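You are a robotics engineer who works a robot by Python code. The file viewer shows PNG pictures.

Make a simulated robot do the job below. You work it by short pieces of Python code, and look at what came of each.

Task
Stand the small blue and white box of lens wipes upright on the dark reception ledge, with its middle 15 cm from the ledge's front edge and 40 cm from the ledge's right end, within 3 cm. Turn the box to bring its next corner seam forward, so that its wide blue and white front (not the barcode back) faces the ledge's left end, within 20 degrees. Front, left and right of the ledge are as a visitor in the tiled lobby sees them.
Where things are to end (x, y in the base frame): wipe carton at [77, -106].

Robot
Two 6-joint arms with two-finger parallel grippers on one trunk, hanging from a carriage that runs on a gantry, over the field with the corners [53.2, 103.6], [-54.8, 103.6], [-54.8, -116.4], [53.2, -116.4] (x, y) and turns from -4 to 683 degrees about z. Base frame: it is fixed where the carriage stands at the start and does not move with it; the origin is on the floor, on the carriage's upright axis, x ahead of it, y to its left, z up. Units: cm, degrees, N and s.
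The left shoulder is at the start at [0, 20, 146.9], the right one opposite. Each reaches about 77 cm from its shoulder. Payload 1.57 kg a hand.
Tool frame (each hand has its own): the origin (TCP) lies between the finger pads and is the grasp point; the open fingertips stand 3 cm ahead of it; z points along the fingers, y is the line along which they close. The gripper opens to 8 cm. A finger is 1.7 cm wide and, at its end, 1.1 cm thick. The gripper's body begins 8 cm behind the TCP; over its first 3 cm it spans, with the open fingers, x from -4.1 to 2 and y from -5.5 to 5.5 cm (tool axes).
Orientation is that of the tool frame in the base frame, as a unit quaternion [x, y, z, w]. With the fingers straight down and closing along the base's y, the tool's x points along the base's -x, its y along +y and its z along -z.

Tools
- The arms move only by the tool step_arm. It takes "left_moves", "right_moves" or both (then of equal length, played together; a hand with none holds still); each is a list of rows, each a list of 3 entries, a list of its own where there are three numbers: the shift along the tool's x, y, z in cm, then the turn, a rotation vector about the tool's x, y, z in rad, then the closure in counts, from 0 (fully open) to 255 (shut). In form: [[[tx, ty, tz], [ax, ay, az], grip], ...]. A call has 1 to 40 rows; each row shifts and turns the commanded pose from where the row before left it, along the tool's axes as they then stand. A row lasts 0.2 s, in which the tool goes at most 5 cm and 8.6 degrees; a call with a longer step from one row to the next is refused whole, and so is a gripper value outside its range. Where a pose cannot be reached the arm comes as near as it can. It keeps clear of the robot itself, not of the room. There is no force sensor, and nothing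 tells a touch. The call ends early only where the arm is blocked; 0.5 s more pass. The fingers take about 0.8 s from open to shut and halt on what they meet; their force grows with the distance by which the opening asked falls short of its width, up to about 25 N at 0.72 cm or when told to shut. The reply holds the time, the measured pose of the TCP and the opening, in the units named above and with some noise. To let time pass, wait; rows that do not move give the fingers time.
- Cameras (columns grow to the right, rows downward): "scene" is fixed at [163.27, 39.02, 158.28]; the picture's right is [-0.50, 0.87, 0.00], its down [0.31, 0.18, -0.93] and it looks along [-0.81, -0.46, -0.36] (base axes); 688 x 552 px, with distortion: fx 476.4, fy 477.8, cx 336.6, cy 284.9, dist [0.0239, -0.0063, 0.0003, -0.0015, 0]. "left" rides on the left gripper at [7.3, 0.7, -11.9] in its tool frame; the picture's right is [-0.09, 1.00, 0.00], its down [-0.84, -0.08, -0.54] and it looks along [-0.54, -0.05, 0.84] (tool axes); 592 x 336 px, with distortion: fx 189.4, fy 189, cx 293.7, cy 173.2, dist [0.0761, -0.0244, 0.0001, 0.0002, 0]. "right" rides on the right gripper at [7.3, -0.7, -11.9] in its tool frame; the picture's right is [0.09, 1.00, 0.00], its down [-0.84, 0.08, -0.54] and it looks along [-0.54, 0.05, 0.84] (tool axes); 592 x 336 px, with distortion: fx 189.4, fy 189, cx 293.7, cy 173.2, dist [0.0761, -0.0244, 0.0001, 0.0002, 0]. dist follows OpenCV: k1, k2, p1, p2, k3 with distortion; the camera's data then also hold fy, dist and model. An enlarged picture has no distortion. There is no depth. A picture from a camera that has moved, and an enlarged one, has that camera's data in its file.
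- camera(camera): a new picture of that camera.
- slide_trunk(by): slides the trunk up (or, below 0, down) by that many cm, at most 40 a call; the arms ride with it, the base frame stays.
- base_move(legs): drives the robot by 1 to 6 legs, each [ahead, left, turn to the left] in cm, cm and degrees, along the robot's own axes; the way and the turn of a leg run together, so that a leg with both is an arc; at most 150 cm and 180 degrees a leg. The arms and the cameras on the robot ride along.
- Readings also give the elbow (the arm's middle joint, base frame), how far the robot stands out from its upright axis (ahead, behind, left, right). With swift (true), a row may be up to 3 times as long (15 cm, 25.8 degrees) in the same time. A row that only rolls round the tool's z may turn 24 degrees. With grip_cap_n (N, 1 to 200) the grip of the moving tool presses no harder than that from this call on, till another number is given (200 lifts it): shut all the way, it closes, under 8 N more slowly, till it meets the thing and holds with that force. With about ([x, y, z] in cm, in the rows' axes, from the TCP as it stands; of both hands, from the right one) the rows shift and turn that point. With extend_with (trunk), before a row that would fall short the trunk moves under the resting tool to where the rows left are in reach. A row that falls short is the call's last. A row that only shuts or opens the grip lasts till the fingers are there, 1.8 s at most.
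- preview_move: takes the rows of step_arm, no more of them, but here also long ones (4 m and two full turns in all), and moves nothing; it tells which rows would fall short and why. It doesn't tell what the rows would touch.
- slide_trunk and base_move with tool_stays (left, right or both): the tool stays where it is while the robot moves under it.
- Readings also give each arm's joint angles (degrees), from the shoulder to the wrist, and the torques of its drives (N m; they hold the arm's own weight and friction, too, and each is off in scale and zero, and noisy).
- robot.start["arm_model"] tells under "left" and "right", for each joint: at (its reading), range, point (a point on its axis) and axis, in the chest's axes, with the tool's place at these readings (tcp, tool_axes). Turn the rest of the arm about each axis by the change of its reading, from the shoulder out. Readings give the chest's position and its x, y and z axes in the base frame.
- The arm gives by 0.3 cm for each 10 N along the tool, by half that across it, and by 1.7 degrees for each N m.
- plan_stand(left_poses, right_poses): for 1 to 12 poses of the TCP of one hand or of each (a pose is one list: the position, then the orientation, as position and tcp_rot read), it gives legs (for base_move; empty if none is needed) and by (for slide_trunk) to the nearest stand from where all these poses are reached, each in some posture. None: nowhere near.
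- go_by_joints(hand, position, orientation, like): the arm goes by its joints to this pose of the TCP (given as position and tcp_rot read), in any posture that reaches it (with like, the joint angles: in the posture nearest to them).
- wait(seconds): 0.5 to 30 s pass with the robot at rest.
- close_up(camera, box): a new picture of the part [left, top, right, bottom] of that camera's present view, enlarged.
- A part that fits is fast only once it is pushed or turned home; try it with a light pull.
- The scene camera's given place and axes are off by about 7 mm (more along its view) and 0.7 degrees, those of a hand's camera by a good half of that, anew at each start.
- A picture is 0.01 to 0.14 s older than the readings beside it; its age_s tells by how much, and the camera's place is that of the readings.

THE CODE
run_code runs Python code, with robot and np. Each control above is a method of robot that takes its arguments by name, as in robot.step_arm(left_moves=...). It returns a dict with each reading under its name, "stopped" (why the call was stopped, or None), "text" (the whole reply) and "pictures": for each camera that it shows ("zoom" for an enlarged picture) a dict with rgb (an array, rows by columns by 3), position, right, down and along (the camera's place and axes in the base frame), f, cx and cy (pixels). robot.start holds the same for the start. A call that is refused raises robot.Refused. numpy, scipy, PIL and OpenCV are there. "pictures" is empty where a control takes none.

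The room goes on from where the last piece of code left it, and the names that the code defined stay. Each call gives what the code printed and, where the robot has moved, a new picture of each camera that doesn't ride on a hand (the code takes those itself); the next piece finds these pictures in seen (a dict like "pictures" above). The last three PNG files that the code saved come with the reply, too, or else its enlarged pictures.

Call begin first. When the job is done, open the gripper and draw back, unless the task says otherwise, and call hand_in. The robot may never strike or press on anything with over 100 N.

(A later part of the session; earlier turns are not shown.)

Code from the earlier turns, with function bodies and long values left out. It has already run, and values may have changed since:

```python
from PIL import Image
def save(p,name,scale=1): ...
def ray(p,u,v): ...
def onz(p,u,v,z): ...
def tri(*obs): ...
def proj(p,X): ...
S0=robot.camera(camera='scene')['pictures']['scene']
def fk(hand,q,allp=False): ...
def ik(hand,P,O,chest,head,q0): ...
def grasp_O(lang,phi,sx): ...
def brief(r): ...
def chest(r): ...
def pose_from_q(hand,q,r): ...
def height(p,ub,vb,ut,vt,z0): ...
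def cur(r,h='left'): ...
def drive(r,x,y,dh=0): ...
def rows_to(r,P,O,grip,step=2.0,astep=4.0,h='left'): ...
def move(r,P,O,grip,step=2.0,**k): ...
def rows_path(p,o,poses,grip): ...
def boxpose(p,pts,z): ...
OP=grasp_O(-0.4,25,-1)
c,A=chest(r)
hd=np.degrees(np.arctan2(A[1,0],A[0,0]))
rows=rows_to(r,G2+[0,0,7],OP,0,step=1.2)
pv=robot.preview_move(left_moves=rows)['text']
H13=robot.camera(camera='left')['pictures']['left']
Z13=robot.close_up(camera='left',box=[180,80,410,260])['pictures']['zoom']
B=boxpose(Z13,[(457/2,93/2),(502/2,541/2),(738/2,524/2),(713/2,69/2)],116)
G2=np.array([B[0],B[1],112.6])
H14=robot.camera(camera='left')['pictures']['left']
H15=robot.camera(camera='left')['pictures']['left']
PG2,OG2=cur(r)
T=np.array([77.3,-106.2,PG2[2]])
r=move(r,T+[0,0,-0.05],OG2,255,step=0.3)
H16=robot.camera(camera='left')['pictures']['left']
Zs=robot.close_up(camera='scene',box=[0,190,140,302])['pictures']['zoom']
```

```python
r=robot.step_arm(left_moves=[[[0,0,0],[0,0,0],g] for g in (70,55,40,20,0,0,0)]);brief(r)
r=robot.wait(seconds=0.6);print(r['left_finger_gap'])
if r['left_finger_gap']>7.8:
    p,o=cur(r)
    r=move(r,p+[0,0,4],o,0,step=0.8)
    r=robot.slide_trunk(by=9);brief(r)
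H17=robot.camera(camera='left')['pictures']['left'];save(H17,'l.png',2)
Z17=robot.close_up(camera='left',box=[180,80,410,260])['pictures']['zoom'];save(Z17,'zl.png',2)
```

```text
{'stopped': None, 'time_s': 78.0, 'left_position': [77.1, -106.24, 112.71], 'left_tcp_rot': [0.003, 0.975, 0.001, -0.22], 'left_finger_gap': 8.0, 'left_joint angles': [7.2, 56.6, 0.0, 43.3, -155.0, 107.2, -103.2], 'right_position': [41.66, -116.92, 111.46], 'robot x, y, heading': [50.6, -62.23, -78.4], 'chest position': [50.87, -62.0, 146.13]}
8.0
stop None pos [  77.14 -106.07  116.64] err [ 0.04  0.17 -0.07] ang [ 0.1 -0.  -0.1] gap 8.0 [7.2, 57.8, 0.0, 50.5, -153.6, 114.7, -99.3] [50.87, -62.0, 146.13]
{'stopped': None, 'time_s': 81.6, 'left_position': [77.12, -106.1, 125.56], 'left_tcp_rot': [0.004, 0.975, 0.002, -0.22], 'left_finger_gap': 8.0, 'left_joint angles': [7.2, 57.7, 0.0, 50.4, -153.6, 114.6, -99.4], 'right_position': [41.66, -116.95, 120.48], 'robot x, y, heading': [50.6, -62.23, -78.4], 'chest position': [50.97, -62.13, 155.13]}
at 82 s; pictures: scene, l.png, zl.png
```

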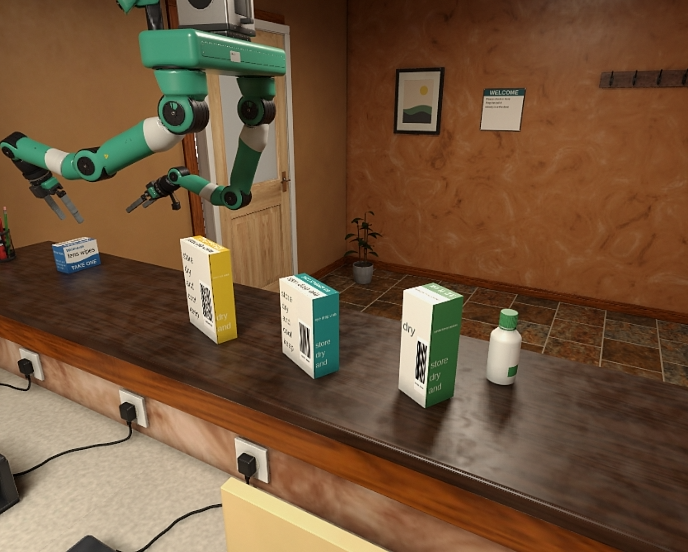

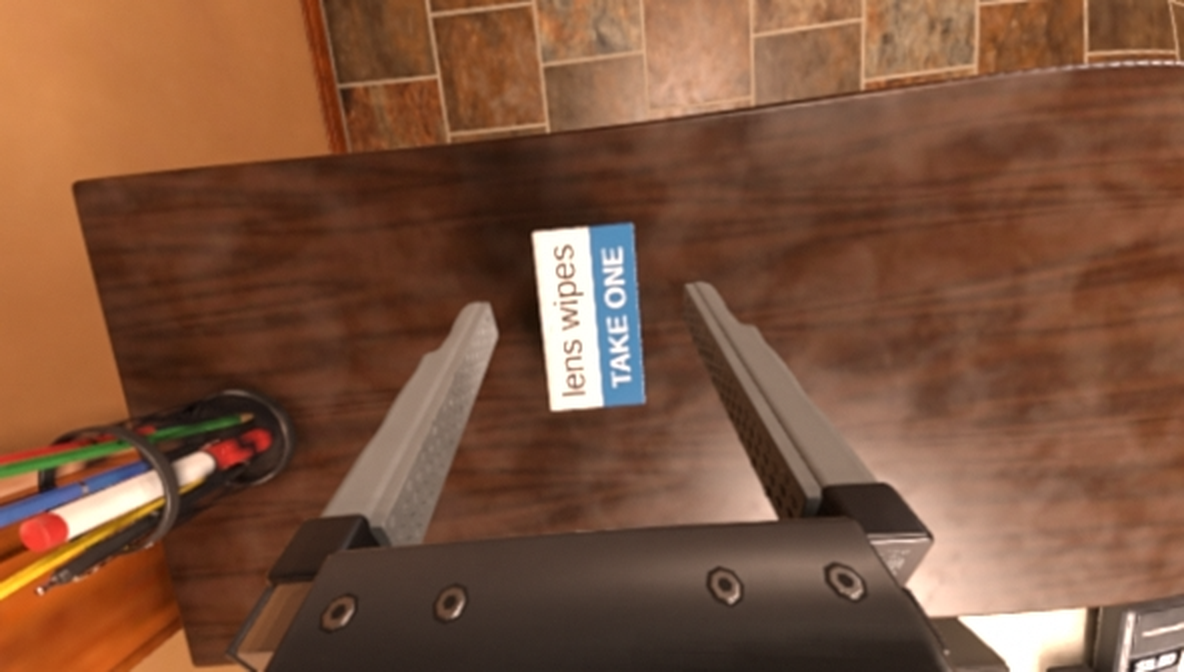

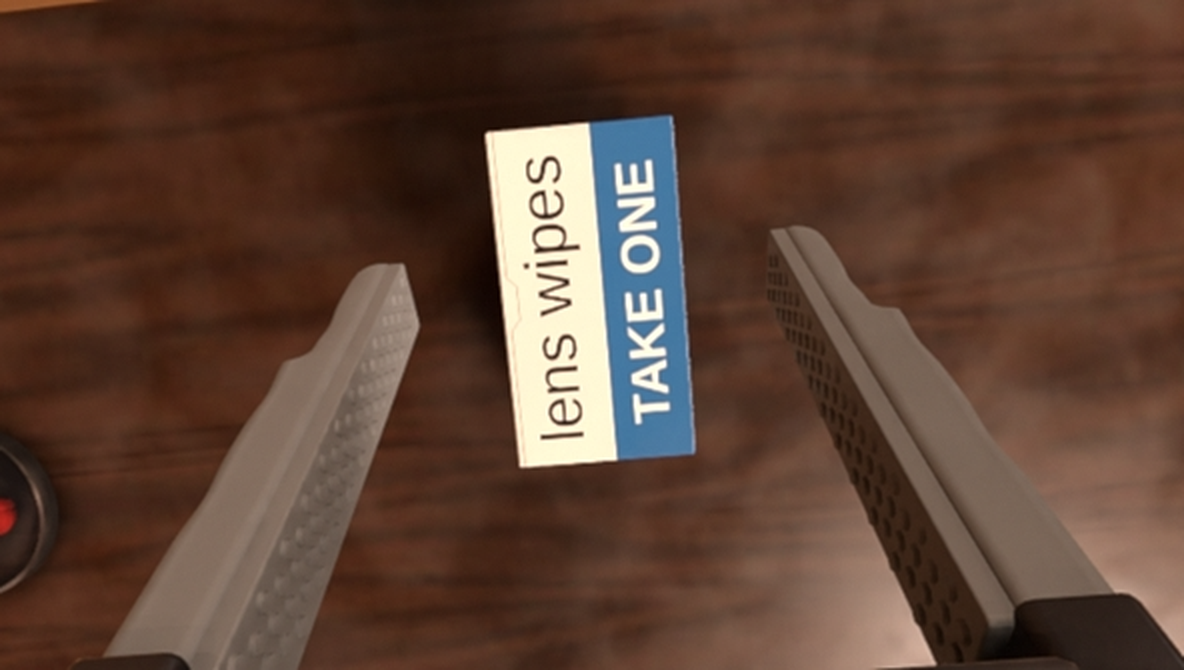

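```python
B=boxpose(Z17,[(484/2,132/2),(520/2,468/2),(696/2,454/2),(673/2,115/2)],116)
fr=[onz(H17,u/2,v/2,107.5)[:2] for u,v in [(400,149),(640,121),(900,88)]];en=[onz(H17,u/2,v/2,107.5)[:2] for u,v in [(73,184),(98,300),(125,410)]]
print('from front',B[0]-np.mean([f[0] for f in fr]),'from right end',B[1]-np.mean([e[1] for e in en]))
r=drive(r,15,-62);brief(r)
r=robot.wait(seconds=2)
S1=robot.camera(camera='scene')['pictures']['scene']
Image.fromarray(np.hstack([S0['rgb'][200:460],S1['rgb'][200:460]]).astype('uint8')).save('cmp.png')
Zs=robot.close_up(camera='scene',box=[0,200,140,312])['pictures']['zoom'];save(Zs,'z.png')
```

```text
116 [  77.09 -106.12  116.  ] 11.12 6.02 -0.2 -90.3
from front 14.294558169006898 from right end 40.80747062909772
{'stopped': None, 'time_s': 84.2, 'left_position': [40.09, -106.13, 125.66], 'left_tcp_rot': [0.005, 0.976, 0.001, -0.22], 'left_finger_gap': 8.0, 'left_joint angles': [7.3, 57.8, 0.0, 50.5, -153.6, 114.8, -99.3], 'right_position': [4.53, -116.93, 120.47], 'robot x, y, heading': [13.93, -62.0, -78.9], 'chest position': [13.86, -62.07, 155.06]}
at 86 s; pictures: scene, cmp.png, z.png
```

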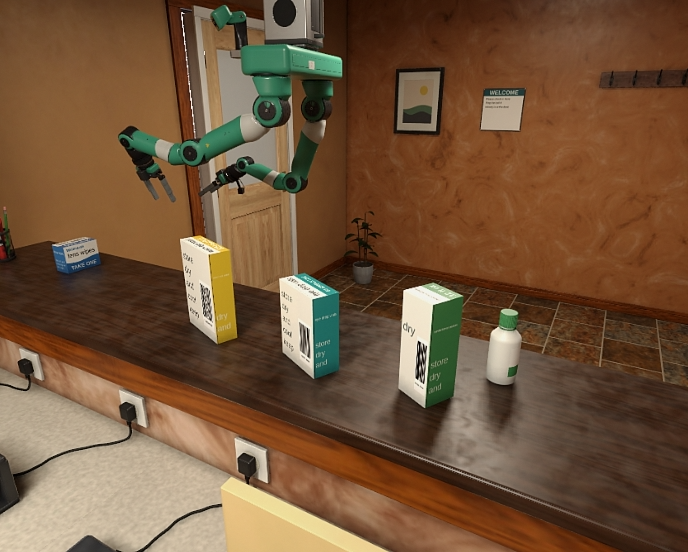

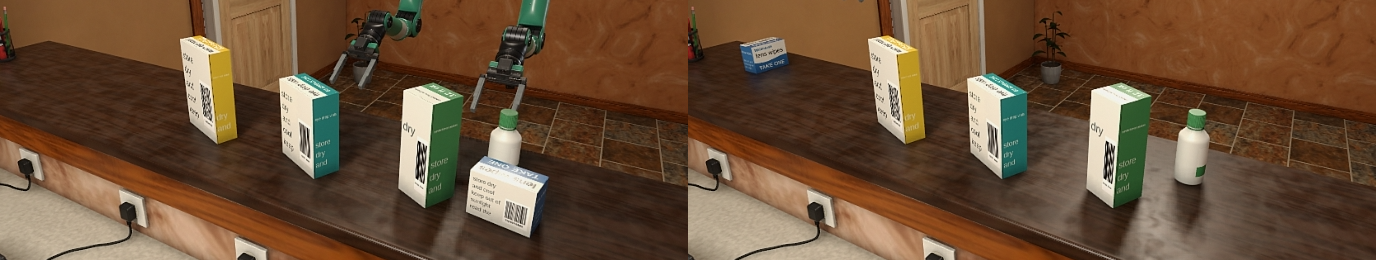

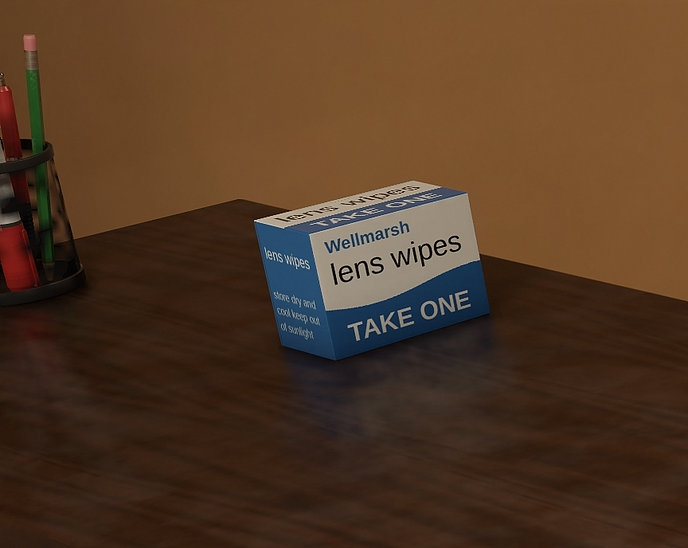

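Request:
hand_in()

```text
Handed in.
```

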